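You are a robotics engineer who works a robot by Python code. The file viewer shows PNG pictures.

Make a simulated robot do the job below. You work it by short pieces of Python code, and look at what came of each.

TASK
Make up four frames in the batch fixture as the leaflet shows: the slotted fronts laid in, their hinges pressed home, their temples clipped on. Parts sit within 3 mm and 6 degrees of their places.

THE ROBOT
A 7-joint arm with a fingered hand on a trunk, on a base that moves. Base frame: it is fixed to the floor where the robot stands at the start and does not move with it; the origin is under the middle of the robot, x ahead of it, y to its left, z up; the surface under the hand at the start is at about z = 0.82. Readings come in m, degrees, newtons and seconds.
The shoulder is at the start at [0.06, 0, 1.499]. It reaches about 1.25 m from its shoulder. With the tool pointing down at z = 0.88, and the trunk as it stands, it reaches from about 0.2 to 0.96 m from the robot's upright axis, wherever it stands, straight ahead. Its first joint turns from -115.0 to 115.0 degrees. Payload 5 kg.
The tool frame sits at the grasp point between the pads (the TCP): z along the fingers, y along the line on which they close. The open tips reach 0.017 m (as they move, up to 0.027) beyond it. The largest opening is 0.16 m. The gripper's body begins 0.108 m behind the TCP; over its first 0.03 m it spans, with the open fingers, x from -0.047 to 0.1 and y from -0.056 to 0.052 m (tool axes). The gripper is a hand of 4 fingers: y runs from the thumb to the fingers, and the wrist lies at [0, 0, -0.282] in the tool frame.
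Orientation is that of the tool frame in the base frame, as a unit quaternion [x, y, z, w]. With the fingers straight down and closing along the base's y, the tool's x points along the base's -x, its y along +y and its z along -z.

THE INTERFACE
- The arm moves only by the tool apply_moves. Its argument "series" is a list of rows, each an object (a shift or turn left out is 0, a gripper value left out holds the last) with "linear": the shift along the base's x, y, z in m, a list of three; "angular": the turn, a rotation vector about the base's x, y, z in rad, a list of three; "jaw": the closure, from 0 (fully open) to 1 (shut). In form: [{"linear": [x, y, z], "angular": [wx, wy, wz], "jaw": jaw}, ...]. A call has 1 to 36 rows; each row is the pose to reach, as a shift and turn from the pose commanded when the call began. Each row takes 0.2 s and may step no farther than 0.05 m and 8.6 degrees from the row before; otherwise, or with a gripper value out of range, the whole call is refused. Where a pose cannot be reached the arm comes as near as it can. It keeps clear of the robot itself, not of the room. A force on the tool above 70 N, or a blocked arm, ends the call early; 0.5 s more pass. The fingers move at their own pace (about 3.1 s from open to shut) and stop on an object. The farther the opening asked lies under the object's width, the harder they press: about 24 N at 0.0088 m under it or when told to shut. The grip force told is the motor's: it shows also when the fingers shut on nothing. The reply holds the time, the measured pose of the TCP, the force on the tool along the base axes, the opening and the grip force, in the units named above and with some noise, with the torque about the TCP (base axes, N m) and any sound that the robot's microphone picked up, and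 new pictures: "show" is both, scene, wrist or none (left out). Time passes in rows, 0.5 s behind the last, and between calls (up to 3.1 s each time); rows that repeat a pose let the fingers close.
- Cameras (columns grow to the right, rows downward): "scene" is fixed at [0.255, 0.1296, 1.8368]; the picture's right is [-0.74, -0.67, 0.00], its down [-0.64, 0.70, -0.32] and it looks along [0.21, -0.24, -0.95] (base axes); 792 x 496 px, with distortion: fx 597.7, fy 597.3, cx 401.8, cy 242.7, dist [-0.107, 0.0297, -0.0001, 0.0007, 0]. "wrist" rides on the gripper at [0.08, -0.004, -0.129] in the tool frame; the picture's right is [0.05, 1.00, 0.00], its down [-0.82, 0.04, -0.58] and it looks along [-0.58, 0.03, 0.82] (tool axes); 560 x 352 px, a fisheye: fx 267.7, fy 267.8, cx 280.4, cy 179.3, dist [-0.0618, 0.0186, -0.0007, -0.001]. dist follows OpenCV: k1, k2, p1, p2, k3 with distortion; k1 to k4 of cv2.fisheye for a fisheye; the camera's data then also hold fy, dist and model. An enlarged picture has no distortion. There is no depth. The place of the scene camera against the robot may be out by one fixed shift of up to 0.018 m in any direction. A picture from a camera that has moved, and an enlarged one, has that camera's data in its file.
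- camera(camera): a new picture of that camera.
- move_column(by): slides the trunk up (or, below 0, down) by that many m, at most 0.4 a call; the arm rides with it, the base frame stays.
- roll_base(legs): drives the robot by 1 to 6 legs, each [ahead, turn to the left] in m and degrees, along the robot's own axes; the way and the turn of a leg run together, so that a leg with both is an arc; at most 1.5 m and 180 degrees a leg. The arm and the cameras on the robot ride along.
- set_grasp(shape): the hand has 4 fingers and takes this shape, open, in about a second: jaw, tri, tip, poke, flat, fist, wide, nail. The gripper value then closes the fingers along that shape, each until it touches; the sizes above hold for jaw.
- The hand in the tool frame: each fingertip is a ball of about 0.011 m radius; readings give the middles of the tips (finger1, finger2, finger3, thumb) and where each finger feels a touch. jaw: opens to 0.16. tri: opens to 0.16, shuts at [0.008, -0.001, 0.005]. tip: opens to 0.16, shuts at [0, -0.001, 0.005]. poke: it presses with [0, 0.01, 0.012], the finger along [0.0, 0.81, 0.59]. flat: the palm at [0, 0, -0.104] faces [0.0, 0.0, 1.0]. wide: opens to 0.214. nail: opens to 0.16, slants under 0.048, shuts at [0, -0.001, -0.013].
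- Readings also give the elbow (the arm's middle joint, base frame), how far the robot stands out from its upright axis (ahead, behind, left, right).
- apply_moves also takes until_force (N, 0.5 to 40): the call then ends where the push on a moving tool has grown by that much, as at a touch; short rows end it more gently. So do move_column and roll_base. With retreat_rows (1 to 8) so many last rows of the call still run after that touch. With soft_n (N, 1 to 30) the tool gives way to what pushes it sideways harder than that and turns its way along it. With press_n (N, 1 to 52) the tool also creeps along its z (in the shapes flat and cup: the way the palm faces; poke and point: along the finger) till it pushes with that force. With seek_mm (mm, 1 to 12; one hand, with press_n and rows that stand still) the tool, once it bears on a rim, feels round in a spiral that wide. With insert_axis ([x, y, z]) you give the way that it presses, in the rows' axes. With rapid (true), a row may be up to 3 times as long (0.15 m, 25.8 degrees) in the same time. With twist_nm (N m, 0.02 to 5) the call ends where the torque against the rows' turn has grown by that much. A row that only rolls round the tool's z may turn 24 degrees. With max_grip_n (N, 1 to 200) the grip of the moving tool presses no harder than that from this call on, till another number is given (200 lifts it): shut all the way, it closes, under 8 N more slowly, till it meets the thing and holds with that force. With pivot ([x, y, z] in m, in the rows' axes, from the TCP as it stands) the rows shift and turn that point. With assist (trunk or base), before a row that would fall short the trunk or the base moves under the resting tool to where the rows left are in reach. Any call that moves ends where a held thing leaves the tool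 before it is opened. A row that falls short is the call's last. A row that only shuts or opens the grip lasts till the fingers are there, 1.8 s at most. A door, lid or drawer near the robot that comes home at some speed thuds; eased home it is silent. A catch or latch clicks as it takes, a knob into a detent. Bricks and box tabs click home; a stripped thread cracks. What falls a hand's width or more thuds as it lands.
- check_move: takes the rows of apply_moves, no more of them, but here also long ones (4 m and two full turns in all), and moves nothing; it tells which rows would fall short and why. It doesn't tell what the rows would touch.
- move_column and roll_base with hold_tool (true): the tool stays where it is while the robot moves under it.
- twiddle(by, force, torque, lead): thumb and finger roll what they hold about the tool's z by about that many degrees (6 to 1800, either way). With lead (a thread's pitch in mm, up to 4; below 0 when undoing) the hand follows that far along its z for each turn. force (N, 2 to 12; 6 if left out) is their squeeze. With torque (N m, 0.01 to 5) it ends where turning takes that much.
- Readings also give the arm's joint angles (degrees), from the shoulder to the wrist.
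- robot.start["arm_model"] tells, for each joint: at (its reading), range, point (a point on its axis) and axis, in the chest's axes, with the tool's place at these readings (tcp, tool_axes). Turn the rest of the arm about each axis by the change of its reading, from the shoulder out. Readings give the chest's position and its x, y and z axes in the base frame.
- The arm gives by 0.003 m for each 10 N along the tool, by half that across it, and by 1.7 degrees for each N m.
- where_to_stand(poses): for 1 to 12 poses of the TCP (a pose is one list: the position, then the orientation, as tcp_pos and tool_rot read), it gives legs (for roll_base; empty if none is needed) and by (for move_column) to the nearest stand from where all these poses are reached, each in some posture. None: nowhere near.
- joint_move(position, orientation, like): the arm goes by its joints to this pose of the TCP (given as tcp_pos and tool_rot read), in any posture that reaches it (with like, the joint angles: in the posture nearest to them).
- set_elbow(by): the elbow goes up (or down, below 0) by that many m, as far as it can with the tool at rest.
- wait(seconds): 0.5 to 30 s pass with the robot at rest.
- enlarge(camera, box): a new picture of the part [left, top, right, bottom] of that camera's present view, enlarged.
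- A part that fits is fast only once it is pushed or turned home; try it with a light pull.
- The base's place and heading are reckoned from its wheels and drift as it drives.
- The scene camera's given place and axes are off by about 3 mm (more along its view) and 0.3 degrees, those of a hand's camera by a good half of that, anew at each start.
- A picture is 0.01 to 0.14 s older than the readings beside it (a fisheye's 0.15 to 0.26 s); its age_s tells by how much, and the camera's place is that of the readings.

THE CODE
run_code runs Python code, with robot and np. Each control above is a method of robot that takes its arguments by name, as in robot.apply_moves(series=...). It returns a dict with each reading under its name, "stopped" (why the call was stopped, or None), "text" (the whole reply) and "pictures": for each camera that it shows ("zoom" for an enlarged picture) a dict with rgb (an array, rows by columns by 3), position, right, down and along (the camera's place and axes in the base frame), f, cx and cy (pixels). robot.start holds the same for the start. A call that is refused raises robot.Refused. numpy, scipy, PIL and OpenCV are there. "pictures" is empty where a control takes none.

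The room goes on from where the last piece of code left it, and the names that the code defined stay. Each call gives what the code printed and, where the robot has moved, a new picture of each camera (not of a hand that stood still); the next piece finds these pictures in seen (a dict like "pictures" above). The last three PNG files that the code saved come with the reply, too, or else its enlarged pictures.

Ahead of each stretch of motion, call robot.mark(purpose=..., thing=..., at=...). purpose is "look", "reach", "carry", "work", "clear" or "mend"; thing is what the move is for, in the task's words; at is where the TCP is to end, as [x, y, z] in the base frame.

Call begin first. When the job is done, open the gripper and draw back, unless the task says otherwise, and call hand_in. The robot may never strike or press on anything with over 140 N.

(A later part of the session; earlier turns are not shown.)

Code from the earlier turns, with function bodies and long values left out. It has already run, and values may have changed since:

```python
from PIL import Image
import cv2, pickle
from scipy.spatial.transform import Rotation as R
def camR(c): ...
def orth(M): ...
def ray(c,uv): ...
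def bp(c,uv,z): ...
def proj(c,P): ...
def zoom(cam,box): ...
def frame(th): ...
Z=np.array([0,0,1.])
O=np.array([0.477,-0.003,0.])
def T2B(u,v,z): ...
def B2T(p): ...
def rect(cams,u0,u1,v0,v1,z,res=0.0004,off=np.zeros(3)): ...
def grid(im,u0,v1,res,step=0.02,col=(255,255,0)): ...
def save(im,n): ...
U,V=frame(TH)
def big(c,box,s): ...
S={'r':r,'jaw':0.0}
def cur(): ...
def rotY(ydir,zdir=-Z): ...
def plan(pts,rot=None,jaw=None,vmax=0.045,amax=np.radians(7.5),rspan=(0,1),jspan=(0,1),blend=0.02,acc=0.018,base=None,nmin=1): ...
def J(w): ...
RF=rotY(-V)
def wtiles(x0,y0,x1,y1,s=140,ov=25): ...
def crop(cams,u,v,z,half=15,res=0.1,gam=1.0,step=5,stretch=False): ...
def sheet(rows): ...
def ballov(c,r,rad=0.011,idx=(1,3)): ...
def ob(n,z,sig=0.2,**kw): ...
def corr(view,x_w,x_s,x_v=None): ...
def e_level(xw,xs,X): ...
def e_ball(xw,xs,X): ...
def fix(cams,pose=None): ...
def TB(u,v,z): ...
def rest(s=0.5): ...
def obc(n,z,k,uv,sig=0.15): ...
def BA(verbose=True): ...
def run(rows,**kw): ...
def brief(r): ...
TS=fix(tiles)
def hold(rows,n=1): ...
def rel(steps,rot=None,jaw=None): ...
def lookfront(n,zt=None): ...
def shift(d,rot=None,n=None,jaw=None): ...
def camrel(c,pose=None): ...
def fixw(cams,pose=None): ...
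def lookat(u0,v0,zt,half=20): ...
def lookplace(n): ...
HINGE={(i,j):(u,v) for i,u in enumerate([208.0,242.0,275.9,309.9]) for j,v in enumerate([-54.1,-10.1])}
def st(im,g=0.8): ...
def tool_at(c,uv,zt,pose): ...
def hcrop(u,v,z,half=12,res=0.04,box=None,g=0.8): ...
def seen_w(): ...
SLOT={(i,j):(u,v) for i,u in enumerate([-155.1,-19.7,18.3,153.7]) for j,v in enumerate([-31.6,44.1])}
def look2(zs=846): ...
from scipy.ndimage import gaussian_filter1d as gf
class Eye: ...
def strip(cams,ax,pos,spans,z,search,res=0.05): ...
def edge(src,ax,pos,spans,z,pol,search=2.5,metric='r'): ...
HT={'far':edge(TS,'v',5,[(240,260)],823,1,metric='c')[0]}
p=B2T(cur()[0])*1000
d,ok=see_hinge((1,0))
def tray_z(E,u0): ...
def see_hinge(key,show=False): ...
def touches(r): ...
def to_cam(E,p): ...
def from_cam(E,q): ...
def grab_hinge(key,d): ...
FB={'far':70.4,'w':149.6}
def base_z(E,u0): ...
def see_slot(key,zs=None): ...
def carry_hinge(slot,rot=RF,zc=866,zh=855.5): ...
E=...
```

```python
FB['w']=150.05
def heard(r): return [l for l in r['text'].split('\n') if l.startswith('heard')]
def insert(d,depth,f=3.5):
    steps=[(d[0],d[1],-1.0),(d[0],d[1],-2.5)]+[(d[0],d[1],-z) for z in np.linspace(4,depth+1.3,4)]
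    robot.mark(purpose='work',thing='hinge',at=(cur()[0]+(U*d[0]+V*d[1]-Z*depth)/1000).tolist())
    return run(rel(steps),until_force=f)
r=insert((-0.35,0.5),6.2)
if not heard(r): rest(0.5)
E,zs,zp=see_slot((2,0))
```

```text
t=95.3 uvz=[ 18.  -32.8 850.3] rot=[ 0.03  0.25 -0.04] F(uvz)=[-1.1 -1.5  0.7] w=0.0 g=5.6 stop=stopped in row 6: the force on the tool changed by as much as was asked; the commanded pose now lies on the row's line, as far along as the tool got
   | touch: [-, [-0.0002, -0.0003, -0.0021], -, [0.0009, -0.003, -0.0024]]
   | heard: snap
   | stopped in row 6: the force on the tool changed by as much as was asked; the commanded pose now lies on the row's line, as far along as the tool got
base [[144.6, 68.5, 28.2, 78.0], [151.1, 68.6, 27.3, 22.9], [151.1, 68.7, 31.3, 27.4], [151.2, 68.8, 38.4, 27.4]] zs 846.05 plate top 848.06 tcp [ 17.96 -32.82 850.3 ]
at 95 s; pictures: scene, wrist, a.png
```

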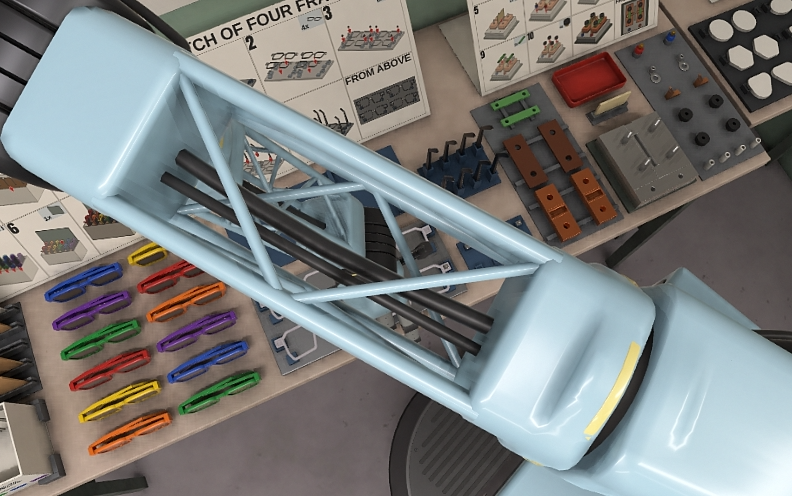

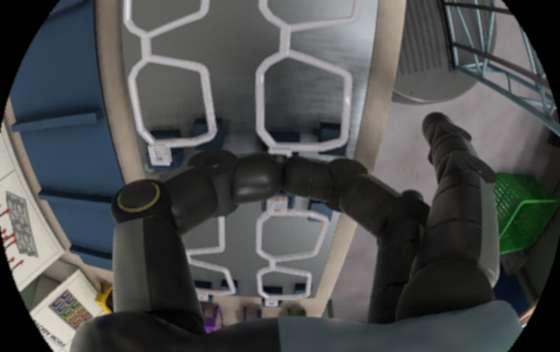

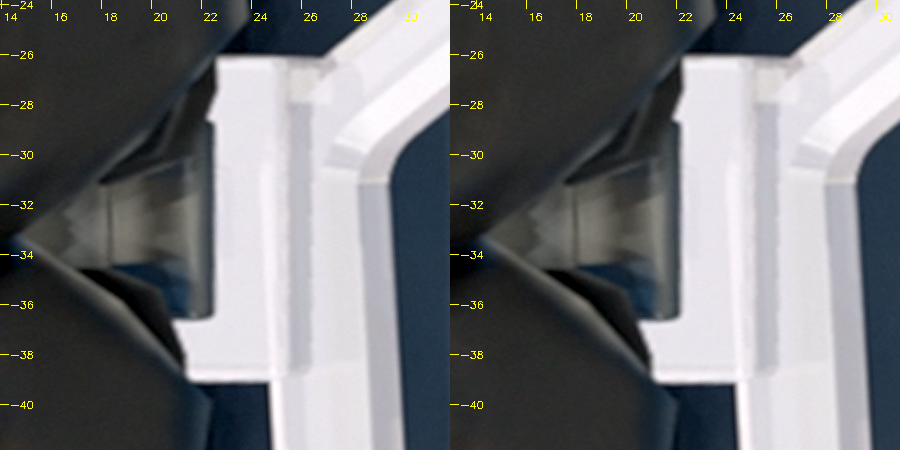

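```python
def next_hinge(key,slot,rot=RF,zc=869,**kw):
    p=B2T(cur()[0])*1000
    robot.mark(purpose='clear',thing='hinge',at=TB(p[0],p[1],zc).tolist())
    run([{'jaw':J(0.009)}])
    u,v=HINGE[key];robot.mark(purpose='reach',thing='hinge',at=TB(u,v-1,837.5).tolist())
    run(plan([TB(p[0],p[1],zc+1),TB(u-0.3,v-1.4,zc),TB(u-0.3,v-1.4,846.5)],rot,blend=0.012,acc=0.01));rest(0.5)
    d,ok=see_hinge(key)
    if not ok: print('CHECK');return None
    if not grab_hinge(key,d): print('GRIP?');return None
    carry_hinge(slot,rot,zc=zc,**kw);return see_slot(slot)
out=next_hinge((2,0),(1,0))
```

```text
t=96.7 uvz=[ 17.9 -32.6 850.4] rot=[ 0.03  0.25 -0.04] F(uvz)=[-0.   0.3 -0.3] w=8.5 g=0.1 stop=None
   | mean force: [-0.09, 0.13, -0.17]
   err vs cmd [-0.1  0.2  0.1] [ 0.  0. -0.]
t=99.4 uvz=[275.2 -52.7 847.8] rot=[-0.06 -0.1  -0.2 ] F(uvz)=[0.5 0.7 0.2] w=8.6 g=0.1 stop=None
   err vs cmd [-0.4  3.   1.4] [-0.06 -0.1  -0.2 ]
t=99.9 uvz=[275.8 -52.8 845.6] rot=[-0.03 -0.25 -0.2 ] F(uvz)=[ 0.4 -0.4  0.2] w=8.6 g=0.1 stop=None
   | mean force: [-0.21, 0.44, 0.11]
tray w [75.61 75.76 75.77 75.79] zp 835.23 size 8.88 x 8.00 hinge-tcp [  0.29  -1.34 -10.37]
t=100.8 uvz=[275.4 -56.4 837.9] rot=[-0.06 -0.1  -0.2 ] F(uvz)=[0.1 0.3 1.1] w=8.6 g=0.1 stop=None
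   err vs cmd [-0.3  0.9 -0.3] [-0.06 -0.1  -0.2 ]
t=101.9 uvz=[275.4 -56.4 838.1] rot=[-0.03 -0.25 -0.2 ] F(uvz)=[-0.2  0.8 -0.1] w=0.1 g=6.2 stop=None
   | mean force: [0.16, -0.12, 0.21]
   | touch: [-, [-0.0002, -0.0006, -0.0043], -, [0.0013, -0.0021, -0.0035]]
   err vs cmd [-0.3  0.9 -0.1] [-0.03 -0.25 -0.2 ]
plate top below tcp -1.83
t=104.9 uvz=[-18.2 -31.  856.8] rot=[-0.1   0.06  0.12] F(uvz)=[-0.4  0.7  0.2] w=0.1 g=6.1 stop=None
   | touch: [-, [0.001, -0.0003, -0.0036], -, [0.0009, -0.0029, -0.0026]]
   err vs cmd [1.6 2.1 1.2] [-0.13 -0.19 -0.08]
t=105.4 uvz=[-18.1 -31.1 856.6] rot=[-0.19  0.13  0.12] F(uvz)=[-0.5  0.1  0.3] w=0.1 g=5.9 stop=None
   | mean force: [0.04, 0.01, -0.12]
   | touch: [-, [0.001, -0.0003, -0.003], -, [0.0006, -0.0033, -0.0026]]
base [[152.3, 70.6, 26.3, 21.6], [152.2, 70.7, 32.7, 25.1], [152.4, 70.8, 47.2, 27.9]] zs 847.29 plate top 854.73 tcp [-18.15 -31.14 856.6 ]
at 105 s; pictures: scene, wrist, a.png
```

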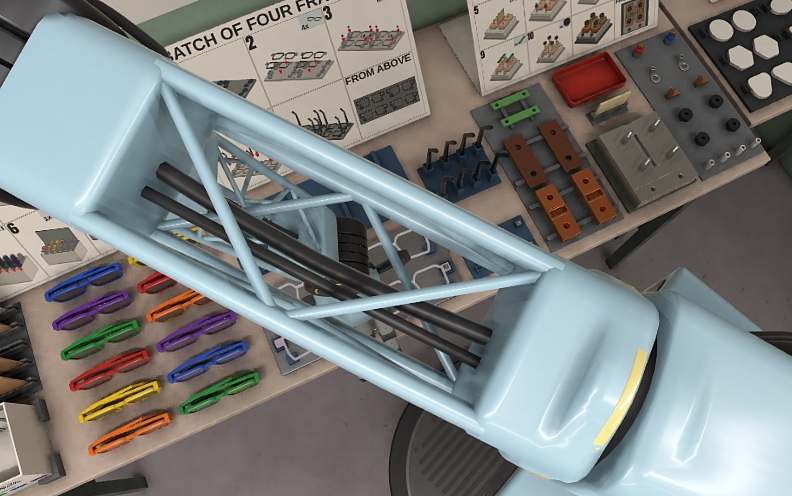

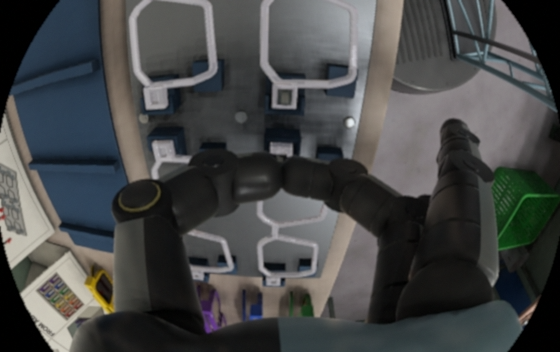

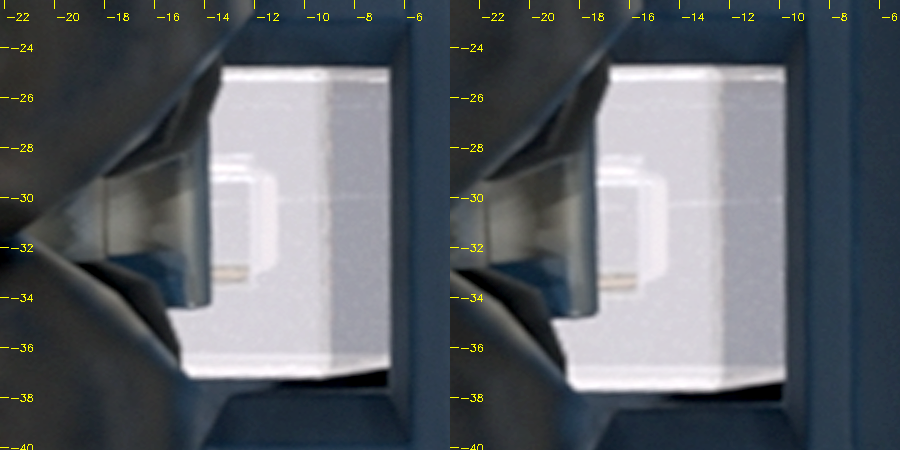

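```python
r=insert((-1.0,-0.8),6.0)
if not heard(r): rest(0.5)
E,zs,zp=see_slot((1,0));print('gap',zp-1.4-zs)
if heard(r) and 'snap' in heard(r)[0] and zp-1.4-zs<1.2:
    save(np.array(Image.open('a.png')),'done');out=next_hinge((3,0),(0,0))
```

```text
t=107.3 uvz=[-21.7 -31.5 848.9] rot=[-0.19  0.13  0.12] F(uvz)=[ 2.5  0.2 -0.1] w=0.1 g=6.1 stop=stopped in row 6: the force on the tool changed by as much as was asked; the commanded pose now lies on the row's line, as far along as the tool got
   | touch: [-, [0.0009, 0.0003, -0.0032], -, [0.001, -0.0034, -0.0033]]
   | heard: snap
   | stopped in row 6: the force on the tool changed by as much as was asked; the commanded pose now lies on the row's line, as far along as the tool got
base [[150.2, 69.9, 27.7, 22.8], [150.3, 70.0, 35.7, 27.5], [150.3, 70.1, 43.3, 29.0]] zs 845.20 plate top 847.06 tcp [-21.67 -31.52 848.9 ]
gap 0.45473763092854824
t=108.9 uvz=[-21.4 -32.9 849. ] rot=[-0.19  0.13  0.12] F(uvz)=[-0.3  0.1  0. ] w=9.0 g=0.1 stop=None
   | mean force: [-0.15, -0.57, 0.34]
   err vs cmd [ 0.3 -1.4  0.1] [ 0. -0. -0.]
t=111.7 uvz=[310.7 -55.8 847.5] rot=[0.29 0.22 0.12] F(uvz)=[-0.4 -0.1 -0.6] w=9.1 g=0.0 stop=None
   err vs cmd [ 1.3 -1.7  1.1] [0.29 0.22 0.12]
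t=112.2 uvz=[310.7 -55.9 847.9] rot=[0.32 0.06 0.12] F(uvz)=[-0.2  0.4  0. ] w=9.1 g=0.1 stop=None
   | mean force: [0.08, -0.12, -0.18]
tray w [76.17] zp 836.05 size 8.89 x 7.99 hinge-tcp [ -0.65  -0.36 -11.85]
t=113.1 uvz=[310.5 -55.8 838.5] rot=[0.32 0.06 0.12] F(uvz)=[-0.1  0.3  0.2] w=9.1 g=0.0 stop=None
   err vs cmd [ 2.1 -1.   1.8] [0.32 0.06 0.12]
t=114.5 uvz=[310.5 -55.8 838.7] rot=[0.32 0.06 0.12] F(uvz)=[0.2 0.2 1.1] w=0.0 g=5.9 stop=None
   | mean force: [0.25, -0.19, 0.27]
   | touch: [-, [0.0, 0.0008, -0.0032], -, [0.0011, -0.0024, -0.0023]]
   err vs cmd [ 2.1 -1.   2. ] [0.32 0.06 0.12]
plate top below tcp -2.48
t=118.2 uvz=[-155.   -32.5  854.7] rot=[-0.1   0.06 -0.04] F(uvz)=[-0.1 -0.4  0.1] w=0.0 g=6.0 stop=None
   | touch: [-, [-0.0002, 0.0005, -0.0028], -, [0.0007, -0.003, -0.0012]]
   err vs cmd [ 2.6 -1.3  1.2] [0.22 0.13 0.08]
t=118.7 uvz=[-155.2  -32.6  854.6] rot=[-0.1   0.06 -0.04] F(uvz)=[ 0.4  0.4 -0.5] w=0.0 g=6.3 stop=None
   | mean force: [-0.12, -0.36, -0.08]
   | touch: [-, [0.0003, 0.001, -0.0037], -, [0.0009, -0.0025, -0.0016]]
base [[145.4, 69.0, 23.2, 81.1], [152.1, 69.1, 28.6, 23.3], [152.1, 69.2, 31.3, 26.9], [152.1, 69.2, 31.5, 24.4]] zs 847.05 plate top 852.37 tcp [-155.16  -32.6   854.6 ]
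at 119 s; pictures: scene, wrist, done.png, a.png
```

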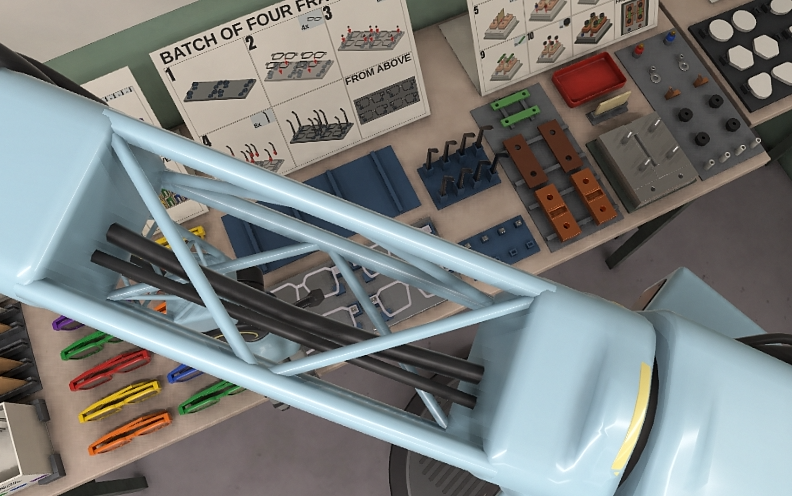

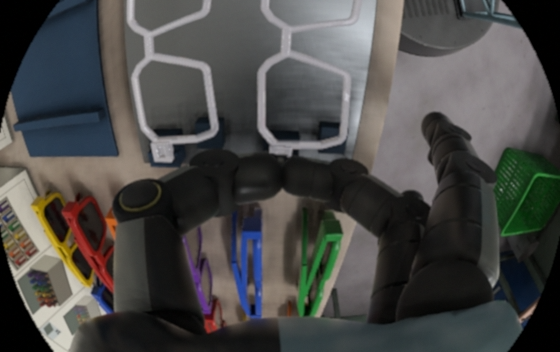

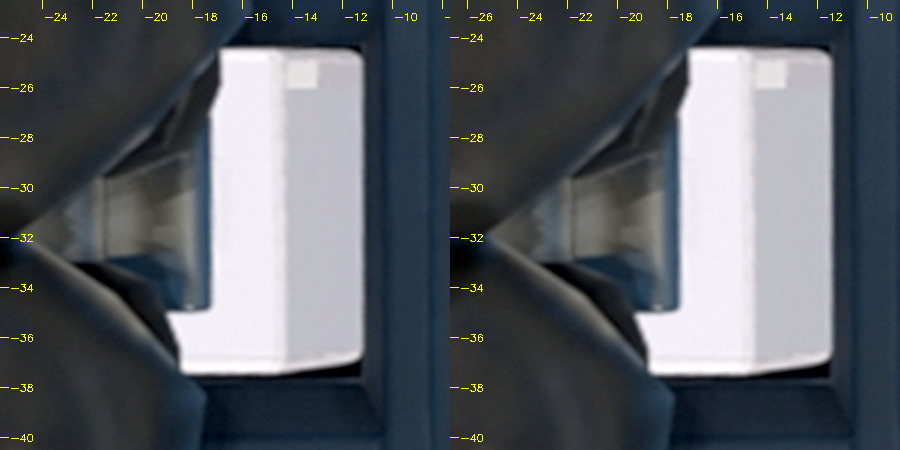

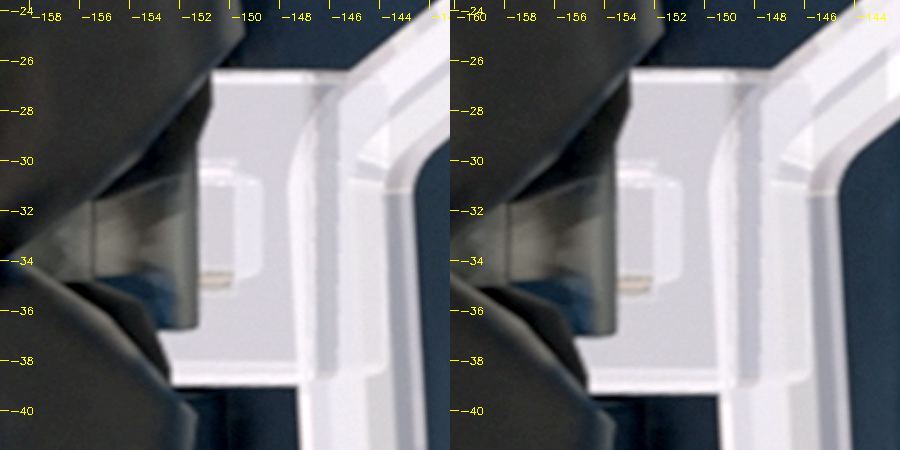

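```python
def finish(slot,d,depth):
    r=insert(d,depth)
    if not heard(r): rest(0.5)
    E,zs,zp=see_slot(slot);print('gap',zp-1.4-zs)
    ok=bool(heard(r) and 'snap' in heard(r)[0] and zp-1.4-zs<1.2)
    return ok
RT=R.from_rotvec(np.radians(-5.5)*U)*RF
def next_hinge(key,slot,rot=RF,zc=869,**kw):
    p=B2T(cur()[0])*1000
    robot.mark(purpose='clear',thing='hinge',at=TB(p[0],p[1],zc).tolist())
    run([{'jaw':J(0.009)}]);S['Rref']=rot
    u,v=HINGE[key];robot.mark(purpose='reach',thing='hinge',at=TB(u,v-1,837.5).tolist())
    run(plan([TB(p[0],p[1],zc+1),TB(u-0.3,v-1.4,zc),TB(u-0.3,v-1.4,846.5)],rot,blend=0.012,acc=0.01,rspan=(0.1,0.8)));rest(0.5)
    d,ok=see_hinge(key)
    if not ok: print('CHECK');return None
    if not grab_hinge(key,d): print('GRIP?');return None
    carry_hinge(slot,rot,zc=zc,**kw);return see_slot(slot)
if finish((0,0),(0,0),3.9):
    save(np.array(Image.open('a.png')),'done');out=next_hinge((0,1),(0,1),RT,zc=872)
```

```text
t=120.3 uvz=[-158.3  -31.9  849.1] rot=[-0.1   0.06 -0.13] F(uvz)=[0.2 0.2 0. ] w=0.0 g=6.1 stop=None
   | touch: [-, [0.0, 0.0006, -0.0028], -, [0.0014, -0.0027, -0.0023]]
   err vs cmd [-0.7 -0.8  0.8] [ 0.22  0.13 -0.01]
t=120.8 uvz=[-158.2  -32.   849.1] rot=[-0.1   0.06 -0.04] F(uvz)=[-0.9 -0.5  0. ] w=0.0 g=5.7 stop=None
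   | mean force: [-0.45, -0.1, -0.38]
   | touch: [-, [-0.0004, 0.0011, -0.0027], -, [0.001, -0.0028, -0.002]]
base [[149.5, 68.0, 25.2, 25.3], [149.6, 68.0, 27.6, 24.6], [149.6, 68.1, 30.8, 26.6], [149.6, 68.1, 31.5, 23.2]] zs 844.52 plate top 846.68 tcp [-158.22  -32.02  849.1 ]
gap 0.7646379701832302
at 121 s; pictures: scene, wrist, a.png
```

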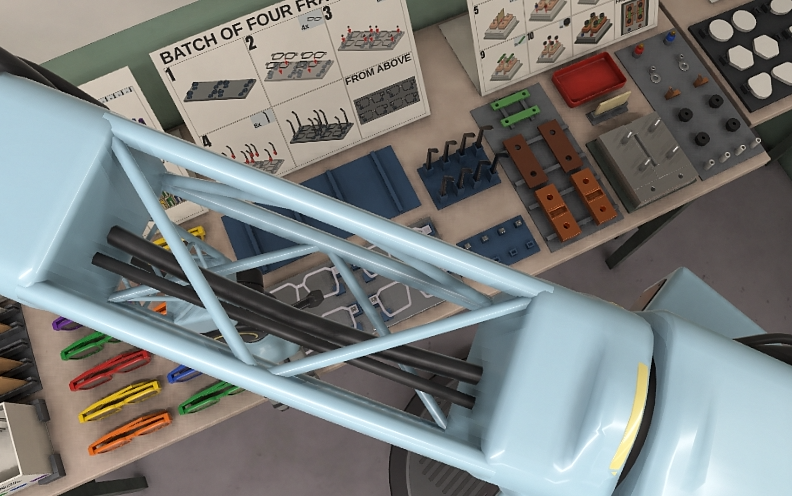

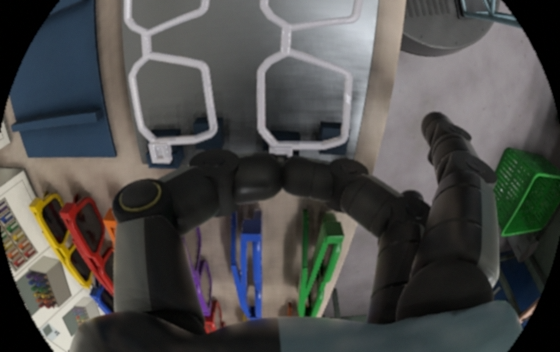

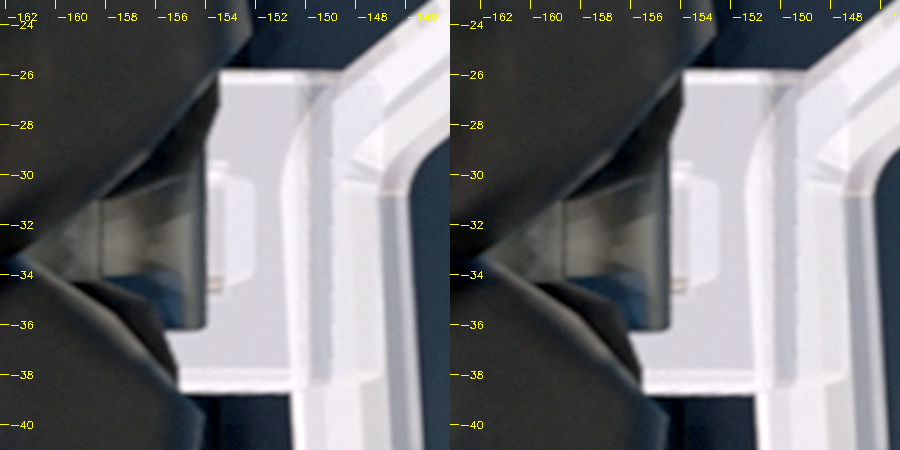

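```python
r=run(rel([(0.4,0,-0.8),(0.5,0,-1.6),(0.5,0,-2.4),(0.5,0,-3.2)]),until_force=4)
if not heard(r): rest(0.5)
E,zs,zp=see_slot((0,0));print('gap',zp-1.4-zs)
```

```text
t=122.1 uvz=[-157.   -32.7  849.5] rot=[-0.1   0.06 -0.13] F(uvz)=[0.9 0.2 0.7] w=0.0 g=5.5 stop=stopped in row 4: the force on the tool changed by as much as was asked; the commanded pose now lies on the row's line, as far along as the tool got
   | touch: [-, [0.0004, 0.0008, -0.0033], -, [0.0002, -0.0026, -0.0027]]
   | heard: snap
   | stopped in row 4: the force on the tool changed by as much as was asked; the commanded pose now lies on the row's line, as far along as the tool got
base [[144.4, 68.3, 24.7, 77.6], [150.8, 68.3, 26.7, 24.3], [150.8, 68.4, 31.3, 26.4], [150.9, 68.4, 30.3, 25.9]] zs 845.77 plate top 847.12 tcp [-156.96  -32.69  849.5 ]
gap -0.04333031349210614
at 122 s; pictures: scene, wrist, a.png
```

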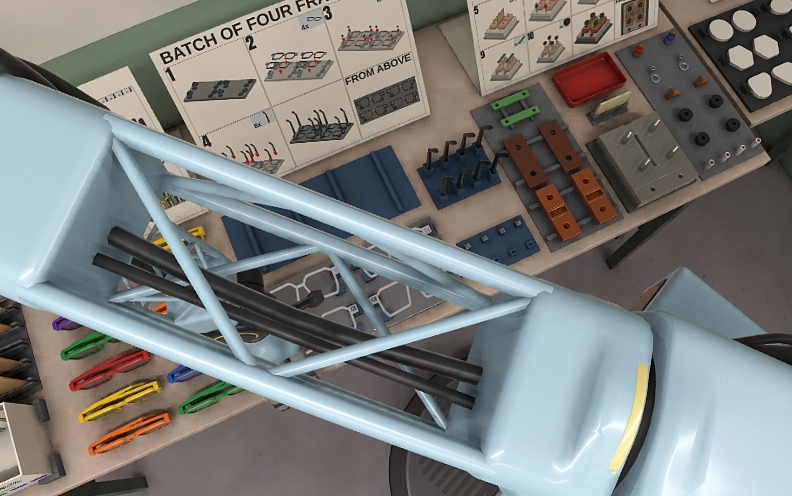

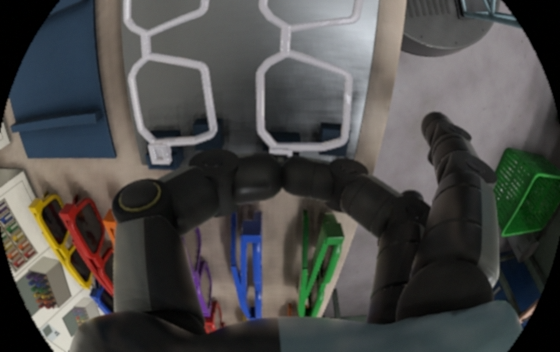

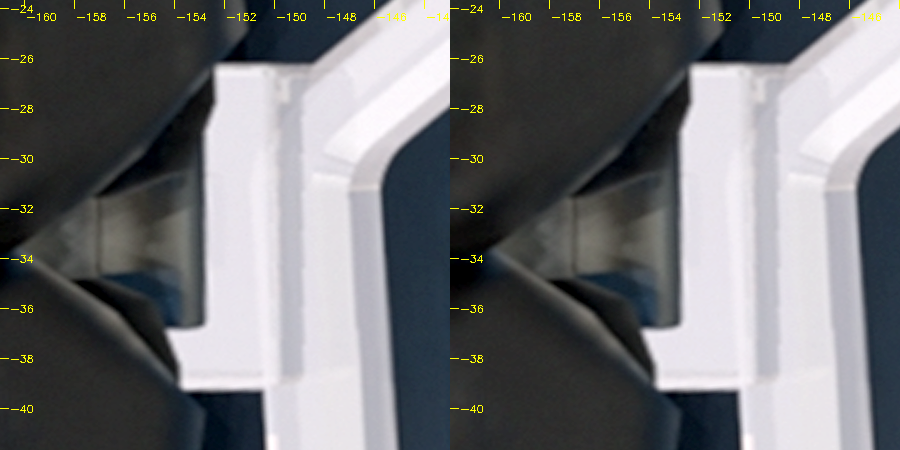

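```python
def insert(d,depth,f=3.5):
    steps=[(d[0],d[1],-1.0),(d[0],d[1],-2.5)]+[(d[0],d[1],-z) for z in np.linspace(4,depth+3,5)]
    robot.mark(purpose='work',thing='hinge',at=(cur()[0]+(U*d[0]+V*d[1]-Z*depth)/1000).tolist())
    return run(rel(steps),until_force=f)
out=next_hinge((0,1),(0,1),RT,zc=872)
```

```text
t=123.9 uvz=[-156.2  -32.8  849.6] rot=[-0.1   0.06 -0.04] F(uvz)=[ 0.2  0.5 -0.5] w=7.9 g=0.2 stop=None
   | mean force: [-0.05, -0.03, 0.08]
   err vs cmd [ 0.8 -0.1  0.1] [0.  0.  0.1]
t=127.0 uvz=[206.3 -11.7 845.8] rot=[-0.06 -0.3  -0.37] F(uvz)=[0.  0.2 0.4] w=7.9 g=0.1 stop=None
   err vs cmd [-0.6 -0.3 -0.6] [-0.06 -0.29 -0.28]
t=127.5 uvz=[206.2 -11.8 846. ] rot=[-0.06 -0.3  -0.37] F(uvz)=[0.7 0.2 0. ] w=7.9 g=0.0 stop=None
   | mean force: [-0.09, -0.07, 0.18]
tray w [76.15 76.17 76.19 76.19] zp 836.04 size 8.87 x 8.10 hinge-tcp [ 0.74  0.03 -9.96]
t=128.4 uvz=[206.6 -12.1 837.3] rot=[-0.06 -0.3  -0.37] F(uvz)=[-0.4 -0.1  0.7] w=7.9 g=0.1 stop=None
   err vs cmd [-0.8 -0.4 -1.3] [-0.06 -0.29 -0.28]
t=129.6 uvz=[206.6 -11.7 837.7] rot=[-0.06 -0.3  -0.37] F(uvz)=[ 0.   0.4 -0.2] w=0.1 g=6.1 stop=None
   | mean force: [0.2, -0.15, 0.2]
   | touch: [-, [-0.0001, -0.0003, -0.0052], -, [0.0006, -0.002, -0.0041]]
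   err vs cmd [-0.8 -0.  -0.9] [-0.06 -0.29 -0.28]
plate top below tcp -1.39
GRIP?
at 130 s; pictures: scene, wrist, 603_zoom.png, 604_zoom.png, 605_zoom.png
```

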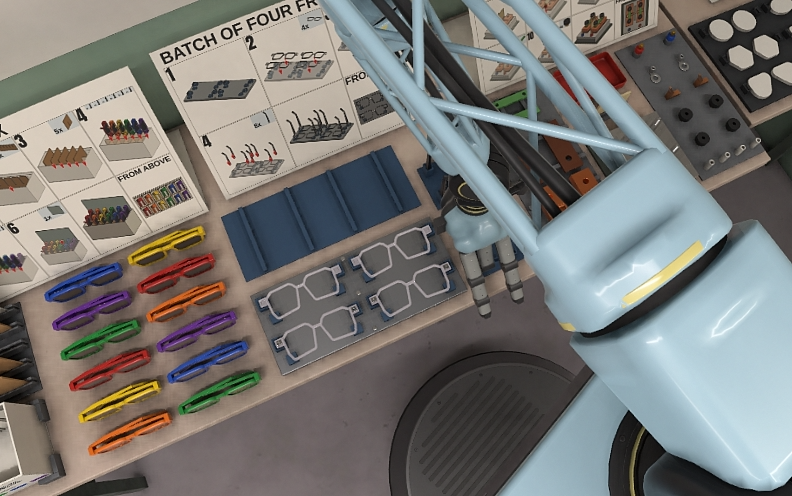

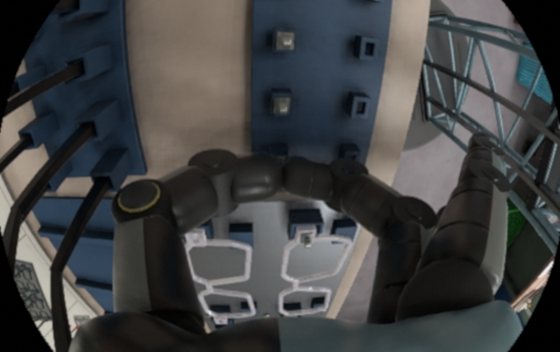

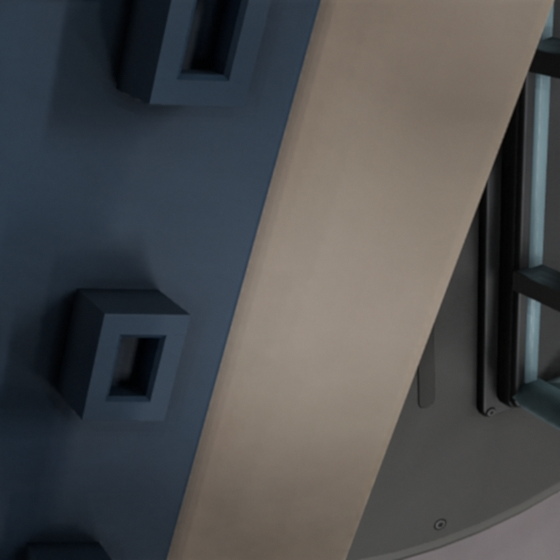

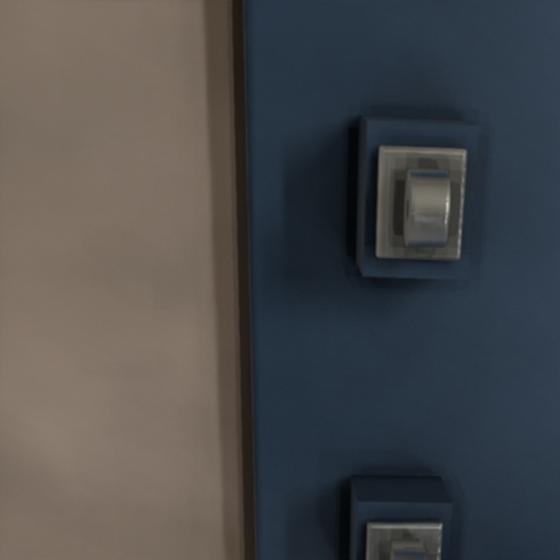

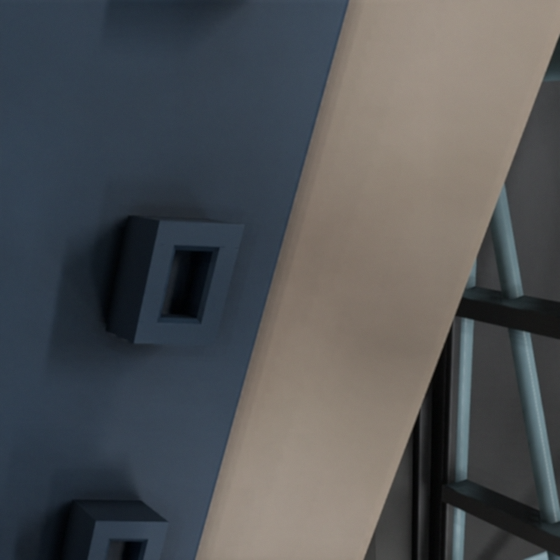

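```python
E=Eye();p=E.tcp;save(E.crop(p[0]+4,p[1],835,half=9,res=0.04),'b')
carry_hinge((0,1),RT,zc=872);out=see_slot((0,1));print(S['r']['fingertips'])
```

```text
t=132.9 uvz=[-153.4   44.   856.8] rot=[0.09 0.17 0.08] F(uvz)=[ 0.   0.8 -0.2] w=0.1 g=5.9 stop=None
   | touch: [-, [-0.0004, 0.0, -0.0033], -, [-0.0007, -0.0024, -0.0044]]
   err vs cmd [1.3 0.5 0.4] [ 0.03 -0.13 -0.2 ]
t=133.4 uvz=[-153.2   44.1  857. ] rot=[0.16 0.26 0.08] F(uvz)=[-0.8 -0.4  0.2] w=0.1 g=6.2 stop=None
   | mean force: [0.03, -0.31, 0.07]
   | touch: [-, [-0.0002, 0.0002, -0.0046], -, [0.0002, -0.0014, -0.0043]]
base [[148.2, 70.0, 54.1, 13.4], [152.4, 70.0, 43.0, 8.8], [151.1, 70.1, 38.2, 19.3], [151.1, 70.1, 38.2, 21.3]] zs 846.07 plate top 855.37 tcp [-153.23   44.11  857.  ]
[[0.0293, 0.094, 0.0036], [0.0003, 0.0083, -0.0115], [-0.0303, 0.0937, 0.0039], [-0.0003, -0.0108, -0.0137]]
at 133 s; pictures: scene, wrist, b.png, a.png
```

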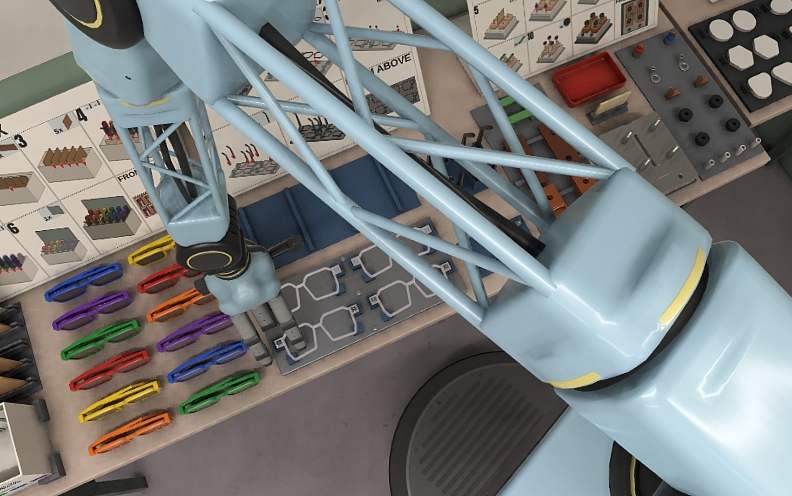

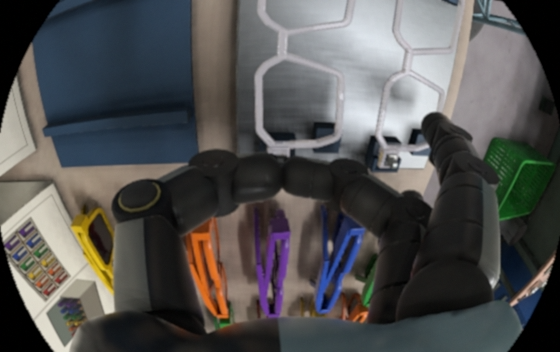

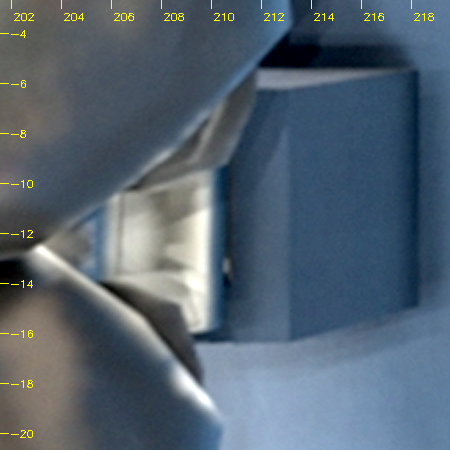

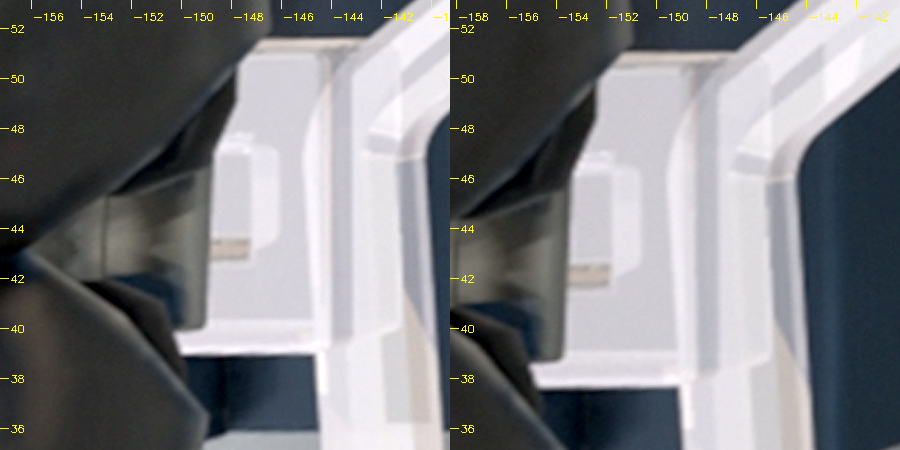

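```python
def grab_hinge(key,d):
    r=run(shift((d[0]-0.1,d[1]-0.3,d[2]+2.5),n=3))
    r=run([{'jaw':1.0}]*2,max_grip_n=6)
    E=Eye();dz,dv,a=tray_z(E,HINGE[key][0]);zp=835+dz
    S['hq']=to_cam(E,(E.tcp[0],E.tcp[1],zp));print('plate top below tcp %.2f'%(zp-E.tcp[2]))
    t=touches(r);return t[1] is not None and t[3] is not None and t[1][2]>-0.0065 and -4<zp-E.tcp[2]<-0.8
if finish((0,1),(-1.9,0.3),7.9):
    save(np.array(Image.open('a.png')),'done');out=next_hinge((1,1),(1,1),RT,zc=872)
```

```text
t=135.5 uvz=[-157.2   44.3  848.8] rot=[0.16 0.26 0.08] F(uvz)=[-1.   0.4  1.7] w=0.1 g=5.5 stop=stopped in row 7: the force on the tool changed by as much as was asked; the commanded pose now lies on the row's line, as far along as the tool got
   | touch: [-, [0.0002, 0.0009, -0.0059], -, [0.0011, -0.0022, -0.0031]]
   | heard: snap
   | stopped in row 7: the force on the tool changed by as much as was asked; the commanded pose now lies on the row's line, as far along as the tool got
base [[146.3, 69.7, 51.9, 11.5], [145.2, 69.7, 39.8, 6.8], [152.5, 69.8, 40.2, 25.0], [151.9, 69.8, 43.2, 18.5]] zs 844.07 plate top 847.30 tcp [-157.21   44.3   848.8 ]
gap 1.8248202214774665
at 135 s; pictures: scene, wrist, a.png
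```

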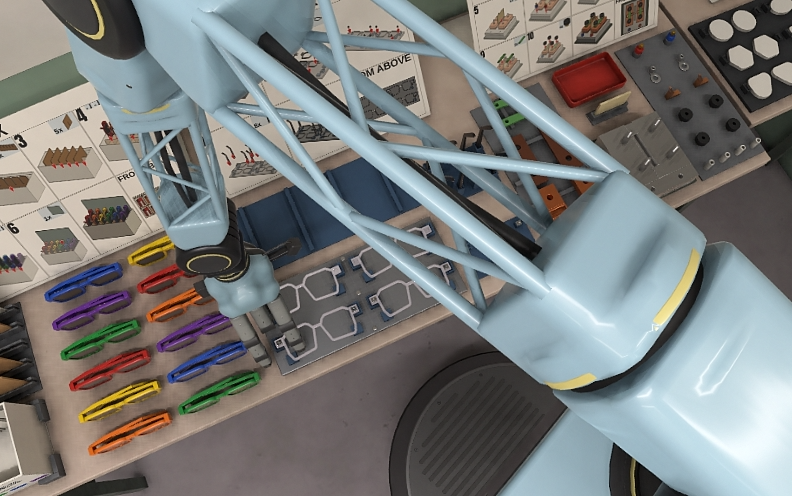

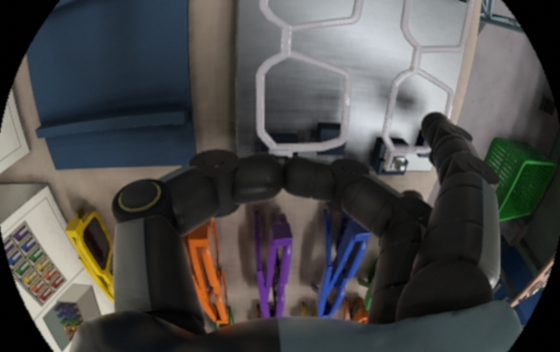

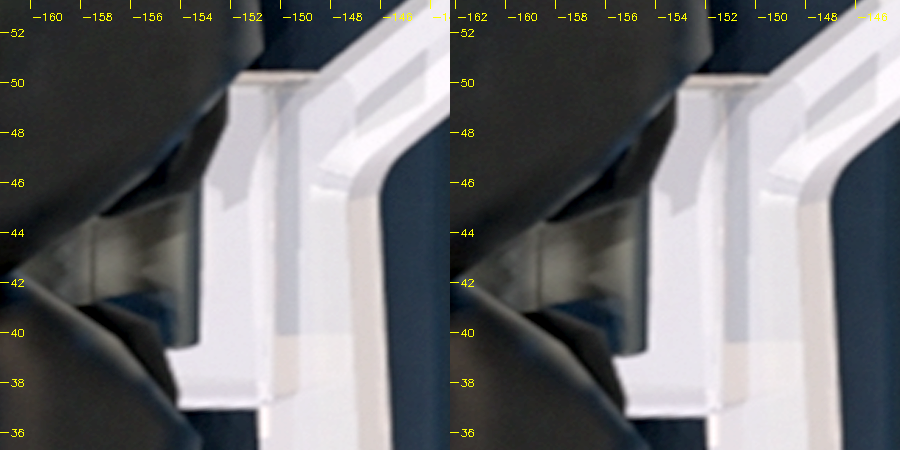

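```python
def zs_of(E,u0):
    if u0>100:
        dz,dv,a=tray_z(E,190);print('tray',np.round(a,2));return 835+dz+10.3
    a=[]
    for uu in [u0+x for x in (34,42,50,58,66,74)]:
        if abs(uu+1)<7: continue
        f=edge(E,'v',70,[(uu-3,uu+3)],829,1,4.5,'c');n=edge(E,'v',-79.8,[(uu-3,uu+3)],829,-1,4.5,'c')
        if f and n and min(f[1],n[1])>12: a.append(f[0]-n[0])
    print('base',np.round(a,2));return 845+(E.cam[2]-829)*(1-FB['w']/np.median(a))
def see_slot(key,zs=None):
    E=Eye();zs=zs or zs_of(E,SLOT[key][0])
    zp=from_cam(E,S['hq'])[2];p=E.tcp
    print('zs %.2f plate bottom %.2f'%(zs,zp-1.4),'tcp',p.round(2))
    save(np.hstack([E.crop(p[0]+5,p[1],zp-1.4,half=9,res=0.04),E.crop(p[0]+4,p[1],zs,half=9,res=0.04)]),'a')
    return E,zs,zp
def finish(slot,d,depth):
    r=insert(d,depth)
    if not heard(r): rest(0.5)
    E,zs,zp=see_slot(slot);print('gap',zp-1.4-zs)
    return bool(heard(r) and 'snap' in heard(r)[0] and zp-1.4-zs<2)
out=next_hinge((1,1),(1,1),RT,zc=872)
```

```text
t=137.0 uvz=[-157.2   44.3  848.5] rot=[0.09 0.17 0.08] F(uvz)=[ 0.3 -0.2  0.8] w=8.7 g=0.0 stop=None
   | mean force: [0.11, 0.11, 0.32]
   err vs cmd [ 0.   0.  -0.3] [-0.06 -0.1   0.  ]
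t=140.4 uvz=[241.4 -11.1 846.3] rot=[0.13 0.01 0.18] F(uvz)=[ 0.4 -0.7  0.4] w=8.8 g=0.1 stop=None
   err vs cmd [-0.3  0.4 -0.5] [ 0.06 -0.08  0.19]
t=140.9 uvz=[241.4 -10.3 847.9] rot=[0.13 0.01 0.18] F(uvz)=[ 0.1 -1.2  0.1] w=8.8 g=0.1 stop=None
   | mean force: [-0.11, 0.36, -0.32]
tray w [76.77 76.72 76.73 76.8 ] zp 837.17 size 8.88 x 8.04 hinge-tcp [  0.22   0.04 -10.73]
t=141.7 uvz=[241.5 -10.  838.9] rot=[0.13 0.01 0.18] F(uvz)=[-1.1 -0.4 -0.2] w=8.8 g=0.1 stop=None
   err vs cmd [-0.3  1.7  0.3] [ 0.06 -0.08  0.19]
t=143.1 uvz=[241.6 -10.2 839.2] rot=[0.13 0.01 0.18] F(uvz)=[-0.1  0.2  1.1] w=0.0 g=6.4 stop=None
   | mean force: [-0.01, 0.25, 0.33]
   err vs cmd [-0.2  1.5  0.6] [ 0.06 -0.08  0.19]
plate top below tcp -2.92
GRIP?
at 143 s; pictures: scene, wrist, 655_zoom.png, 656_zoom.png, 657_zoom.png
```

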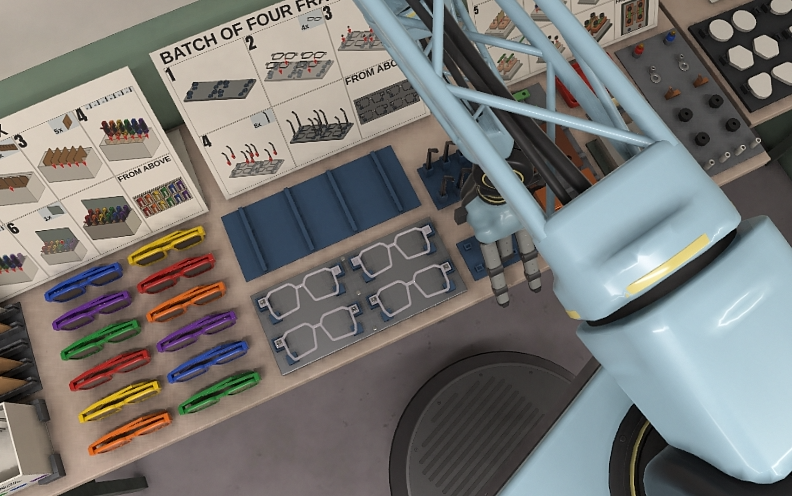

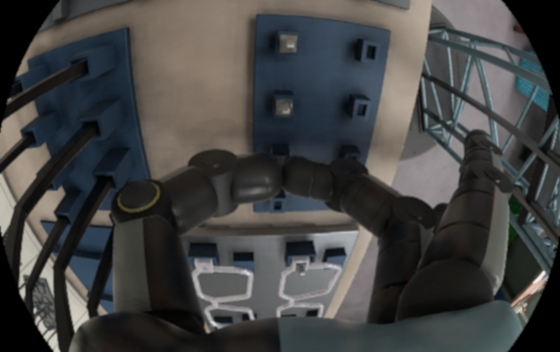

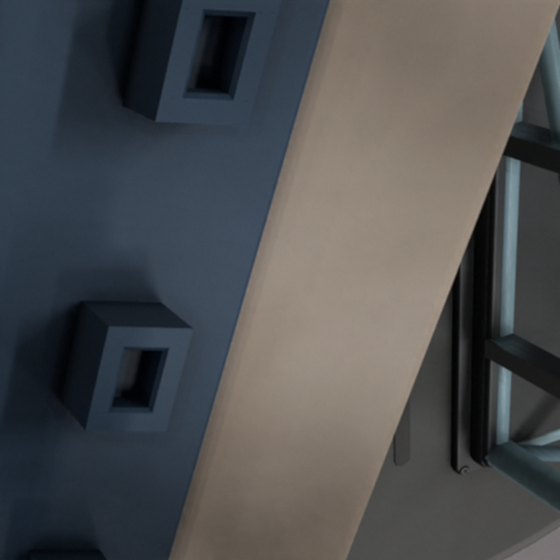

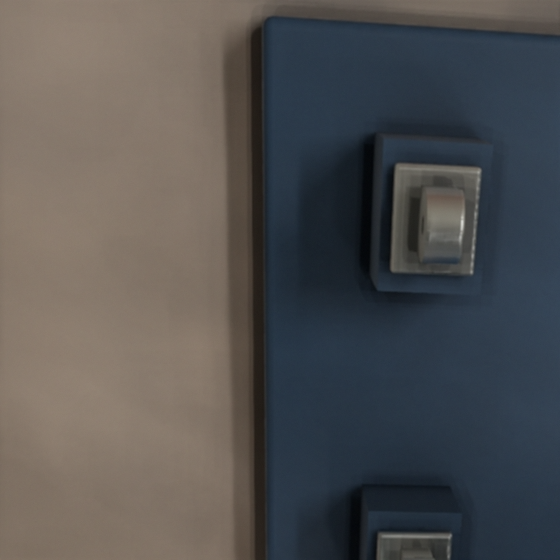

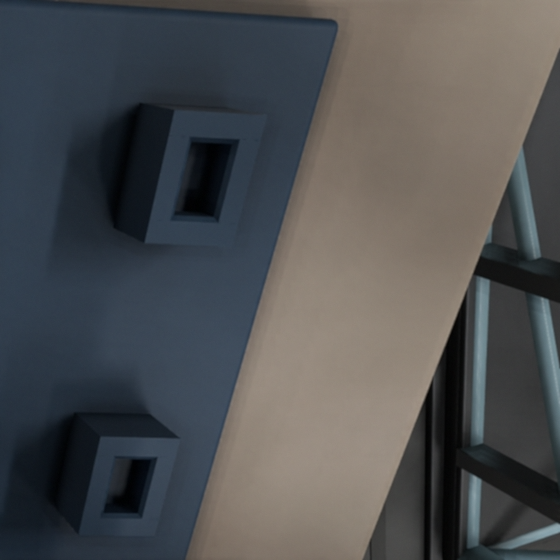

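```python
print(S['r']['fingertips']);r=rest(0.5);print(r['fingertips'])
E=Eye();p=E.tcp;save(np.hstack([E.crop(p[0]+4,p[1],835,half=9,res=0.04),np.array(Image.open('b.png').convert('RGB'))[:450,:450]]),'a')
```

```text
[[0.0299, 0.114, -0.0068], [-0.0004, 0.0086, -0.012], [-0.0299, 0.1133, -0.005], [0.0004, -0.0119, -0.0142]]
t=143.6 uvz=[241.6 -10.2 839.1] rot=[0.13 0.01 0.18] F(uvz)=[ 0.3 -0.4  0.4] w=0.0 g=6.1 stop=None
   | mean force: [-0.06, 0.18, 0.18]
   | touch: [-, [0.0003, 0.0, -0.0039], -, [-0.0003, -0.003, -0.0026]]
[[0.0295, 0.1031, 0.0005], [-0.0004, 0.0086, -0.012], [-0.0298, 0.1081, -0.0027], [0.0004, -0.0119, -0.0142]]
at 144 s; pictures: scene, wrist, a.png
```

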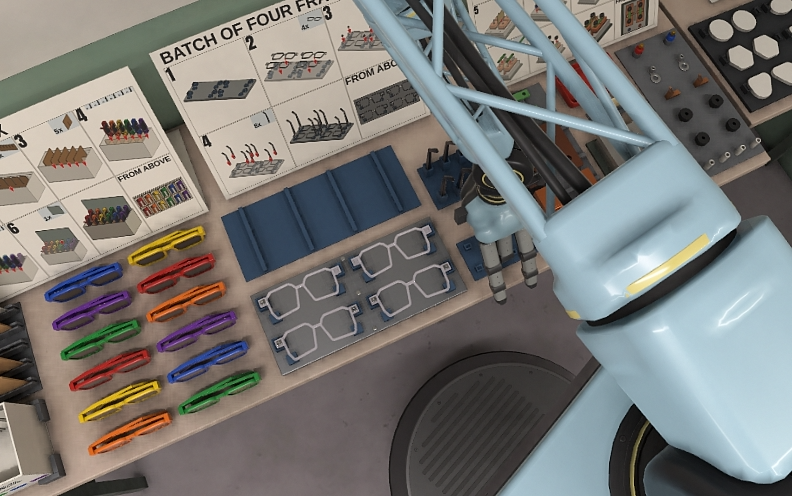

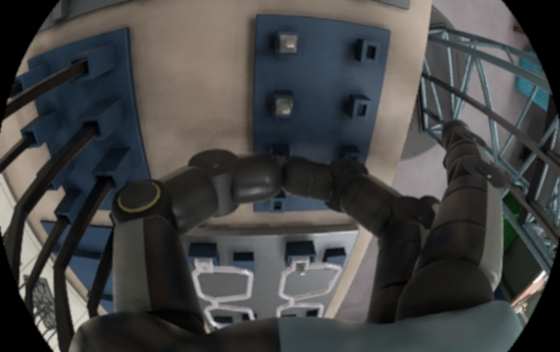

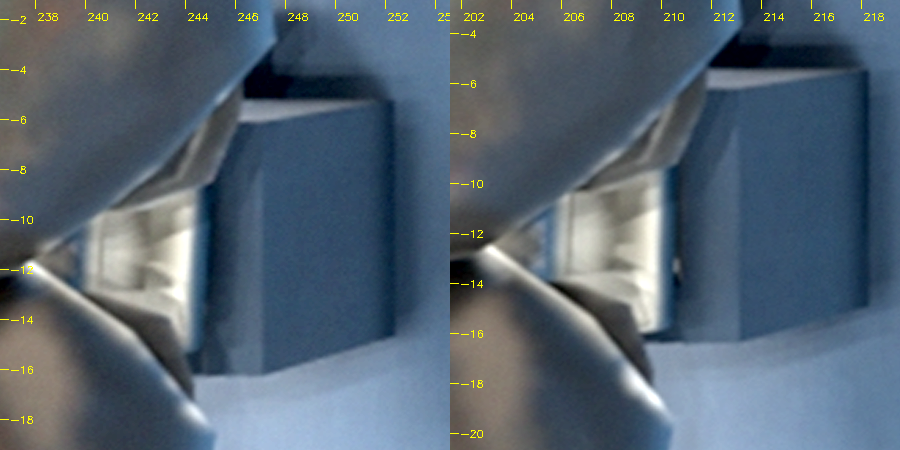

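```python
def grab_hinge(key,d):
    r=run(shift((d[0]-0.1,d[1]-0.3,d[2]+2.4),n=3))
    r=run([{'jaw':1.0}]*3,max_grip_n=6)
    if touches(r)[1] is None or touches(r)[3] is None: r=rest(0.5)
    E=Eye();dz,dv,a=tray_z(E,HINGE[key][0]);zp=835+dz
    S['hq']=to_cam(E,(E.tcp[0],E.tcp[1],zp));print('plate top below tcp %.2f'%(zp-E.tcp[2]))
    t=touches(r);return t[1] is not None and t[3] is not None and t[1][2]>-0.0065 and -4<zp-E.tcp[2]<-0.8
carry_hinge((1,1),RT,zc=872);out=see_slot((1,1))
```

```text
t=146.5 uvz=[-18.3  42.1 853. ] rot=[0.13 0.01 0.18] F(uvz)=[ 0.8  0.9 -1.3] w=0.0 g=6.3 stop=None
   | touch: [-, [-0.0006, 0.0, -0.004], -, [0.0006, -0.0036, -0.0026]]
   err vs cmd [ 1.5  0.1 -2. ] [ 0.19 -0.07  0.37]
t=147.0 uvz=[-18.3  42.3 852.9] rot=[0.13 0.01 0.18] F(uvz)=[ 0.4  0.9 -0.1] w=0.0 g=6.1 stop=None
   | mean force: [0.97, -0.64, 0.02]
   | touch: [-, [-0.0004, 0.0, -0.0041], -, [0.0005, -0.0022, -0.0034]]
base [151.25 151.21 152.89 152.48 151.77 151.29]
zs 846.48 plate bottom 848.54 tcp [-18.33  42.31 852.9 ]
at 147 s; pictures: scene, wrist, a.png
```

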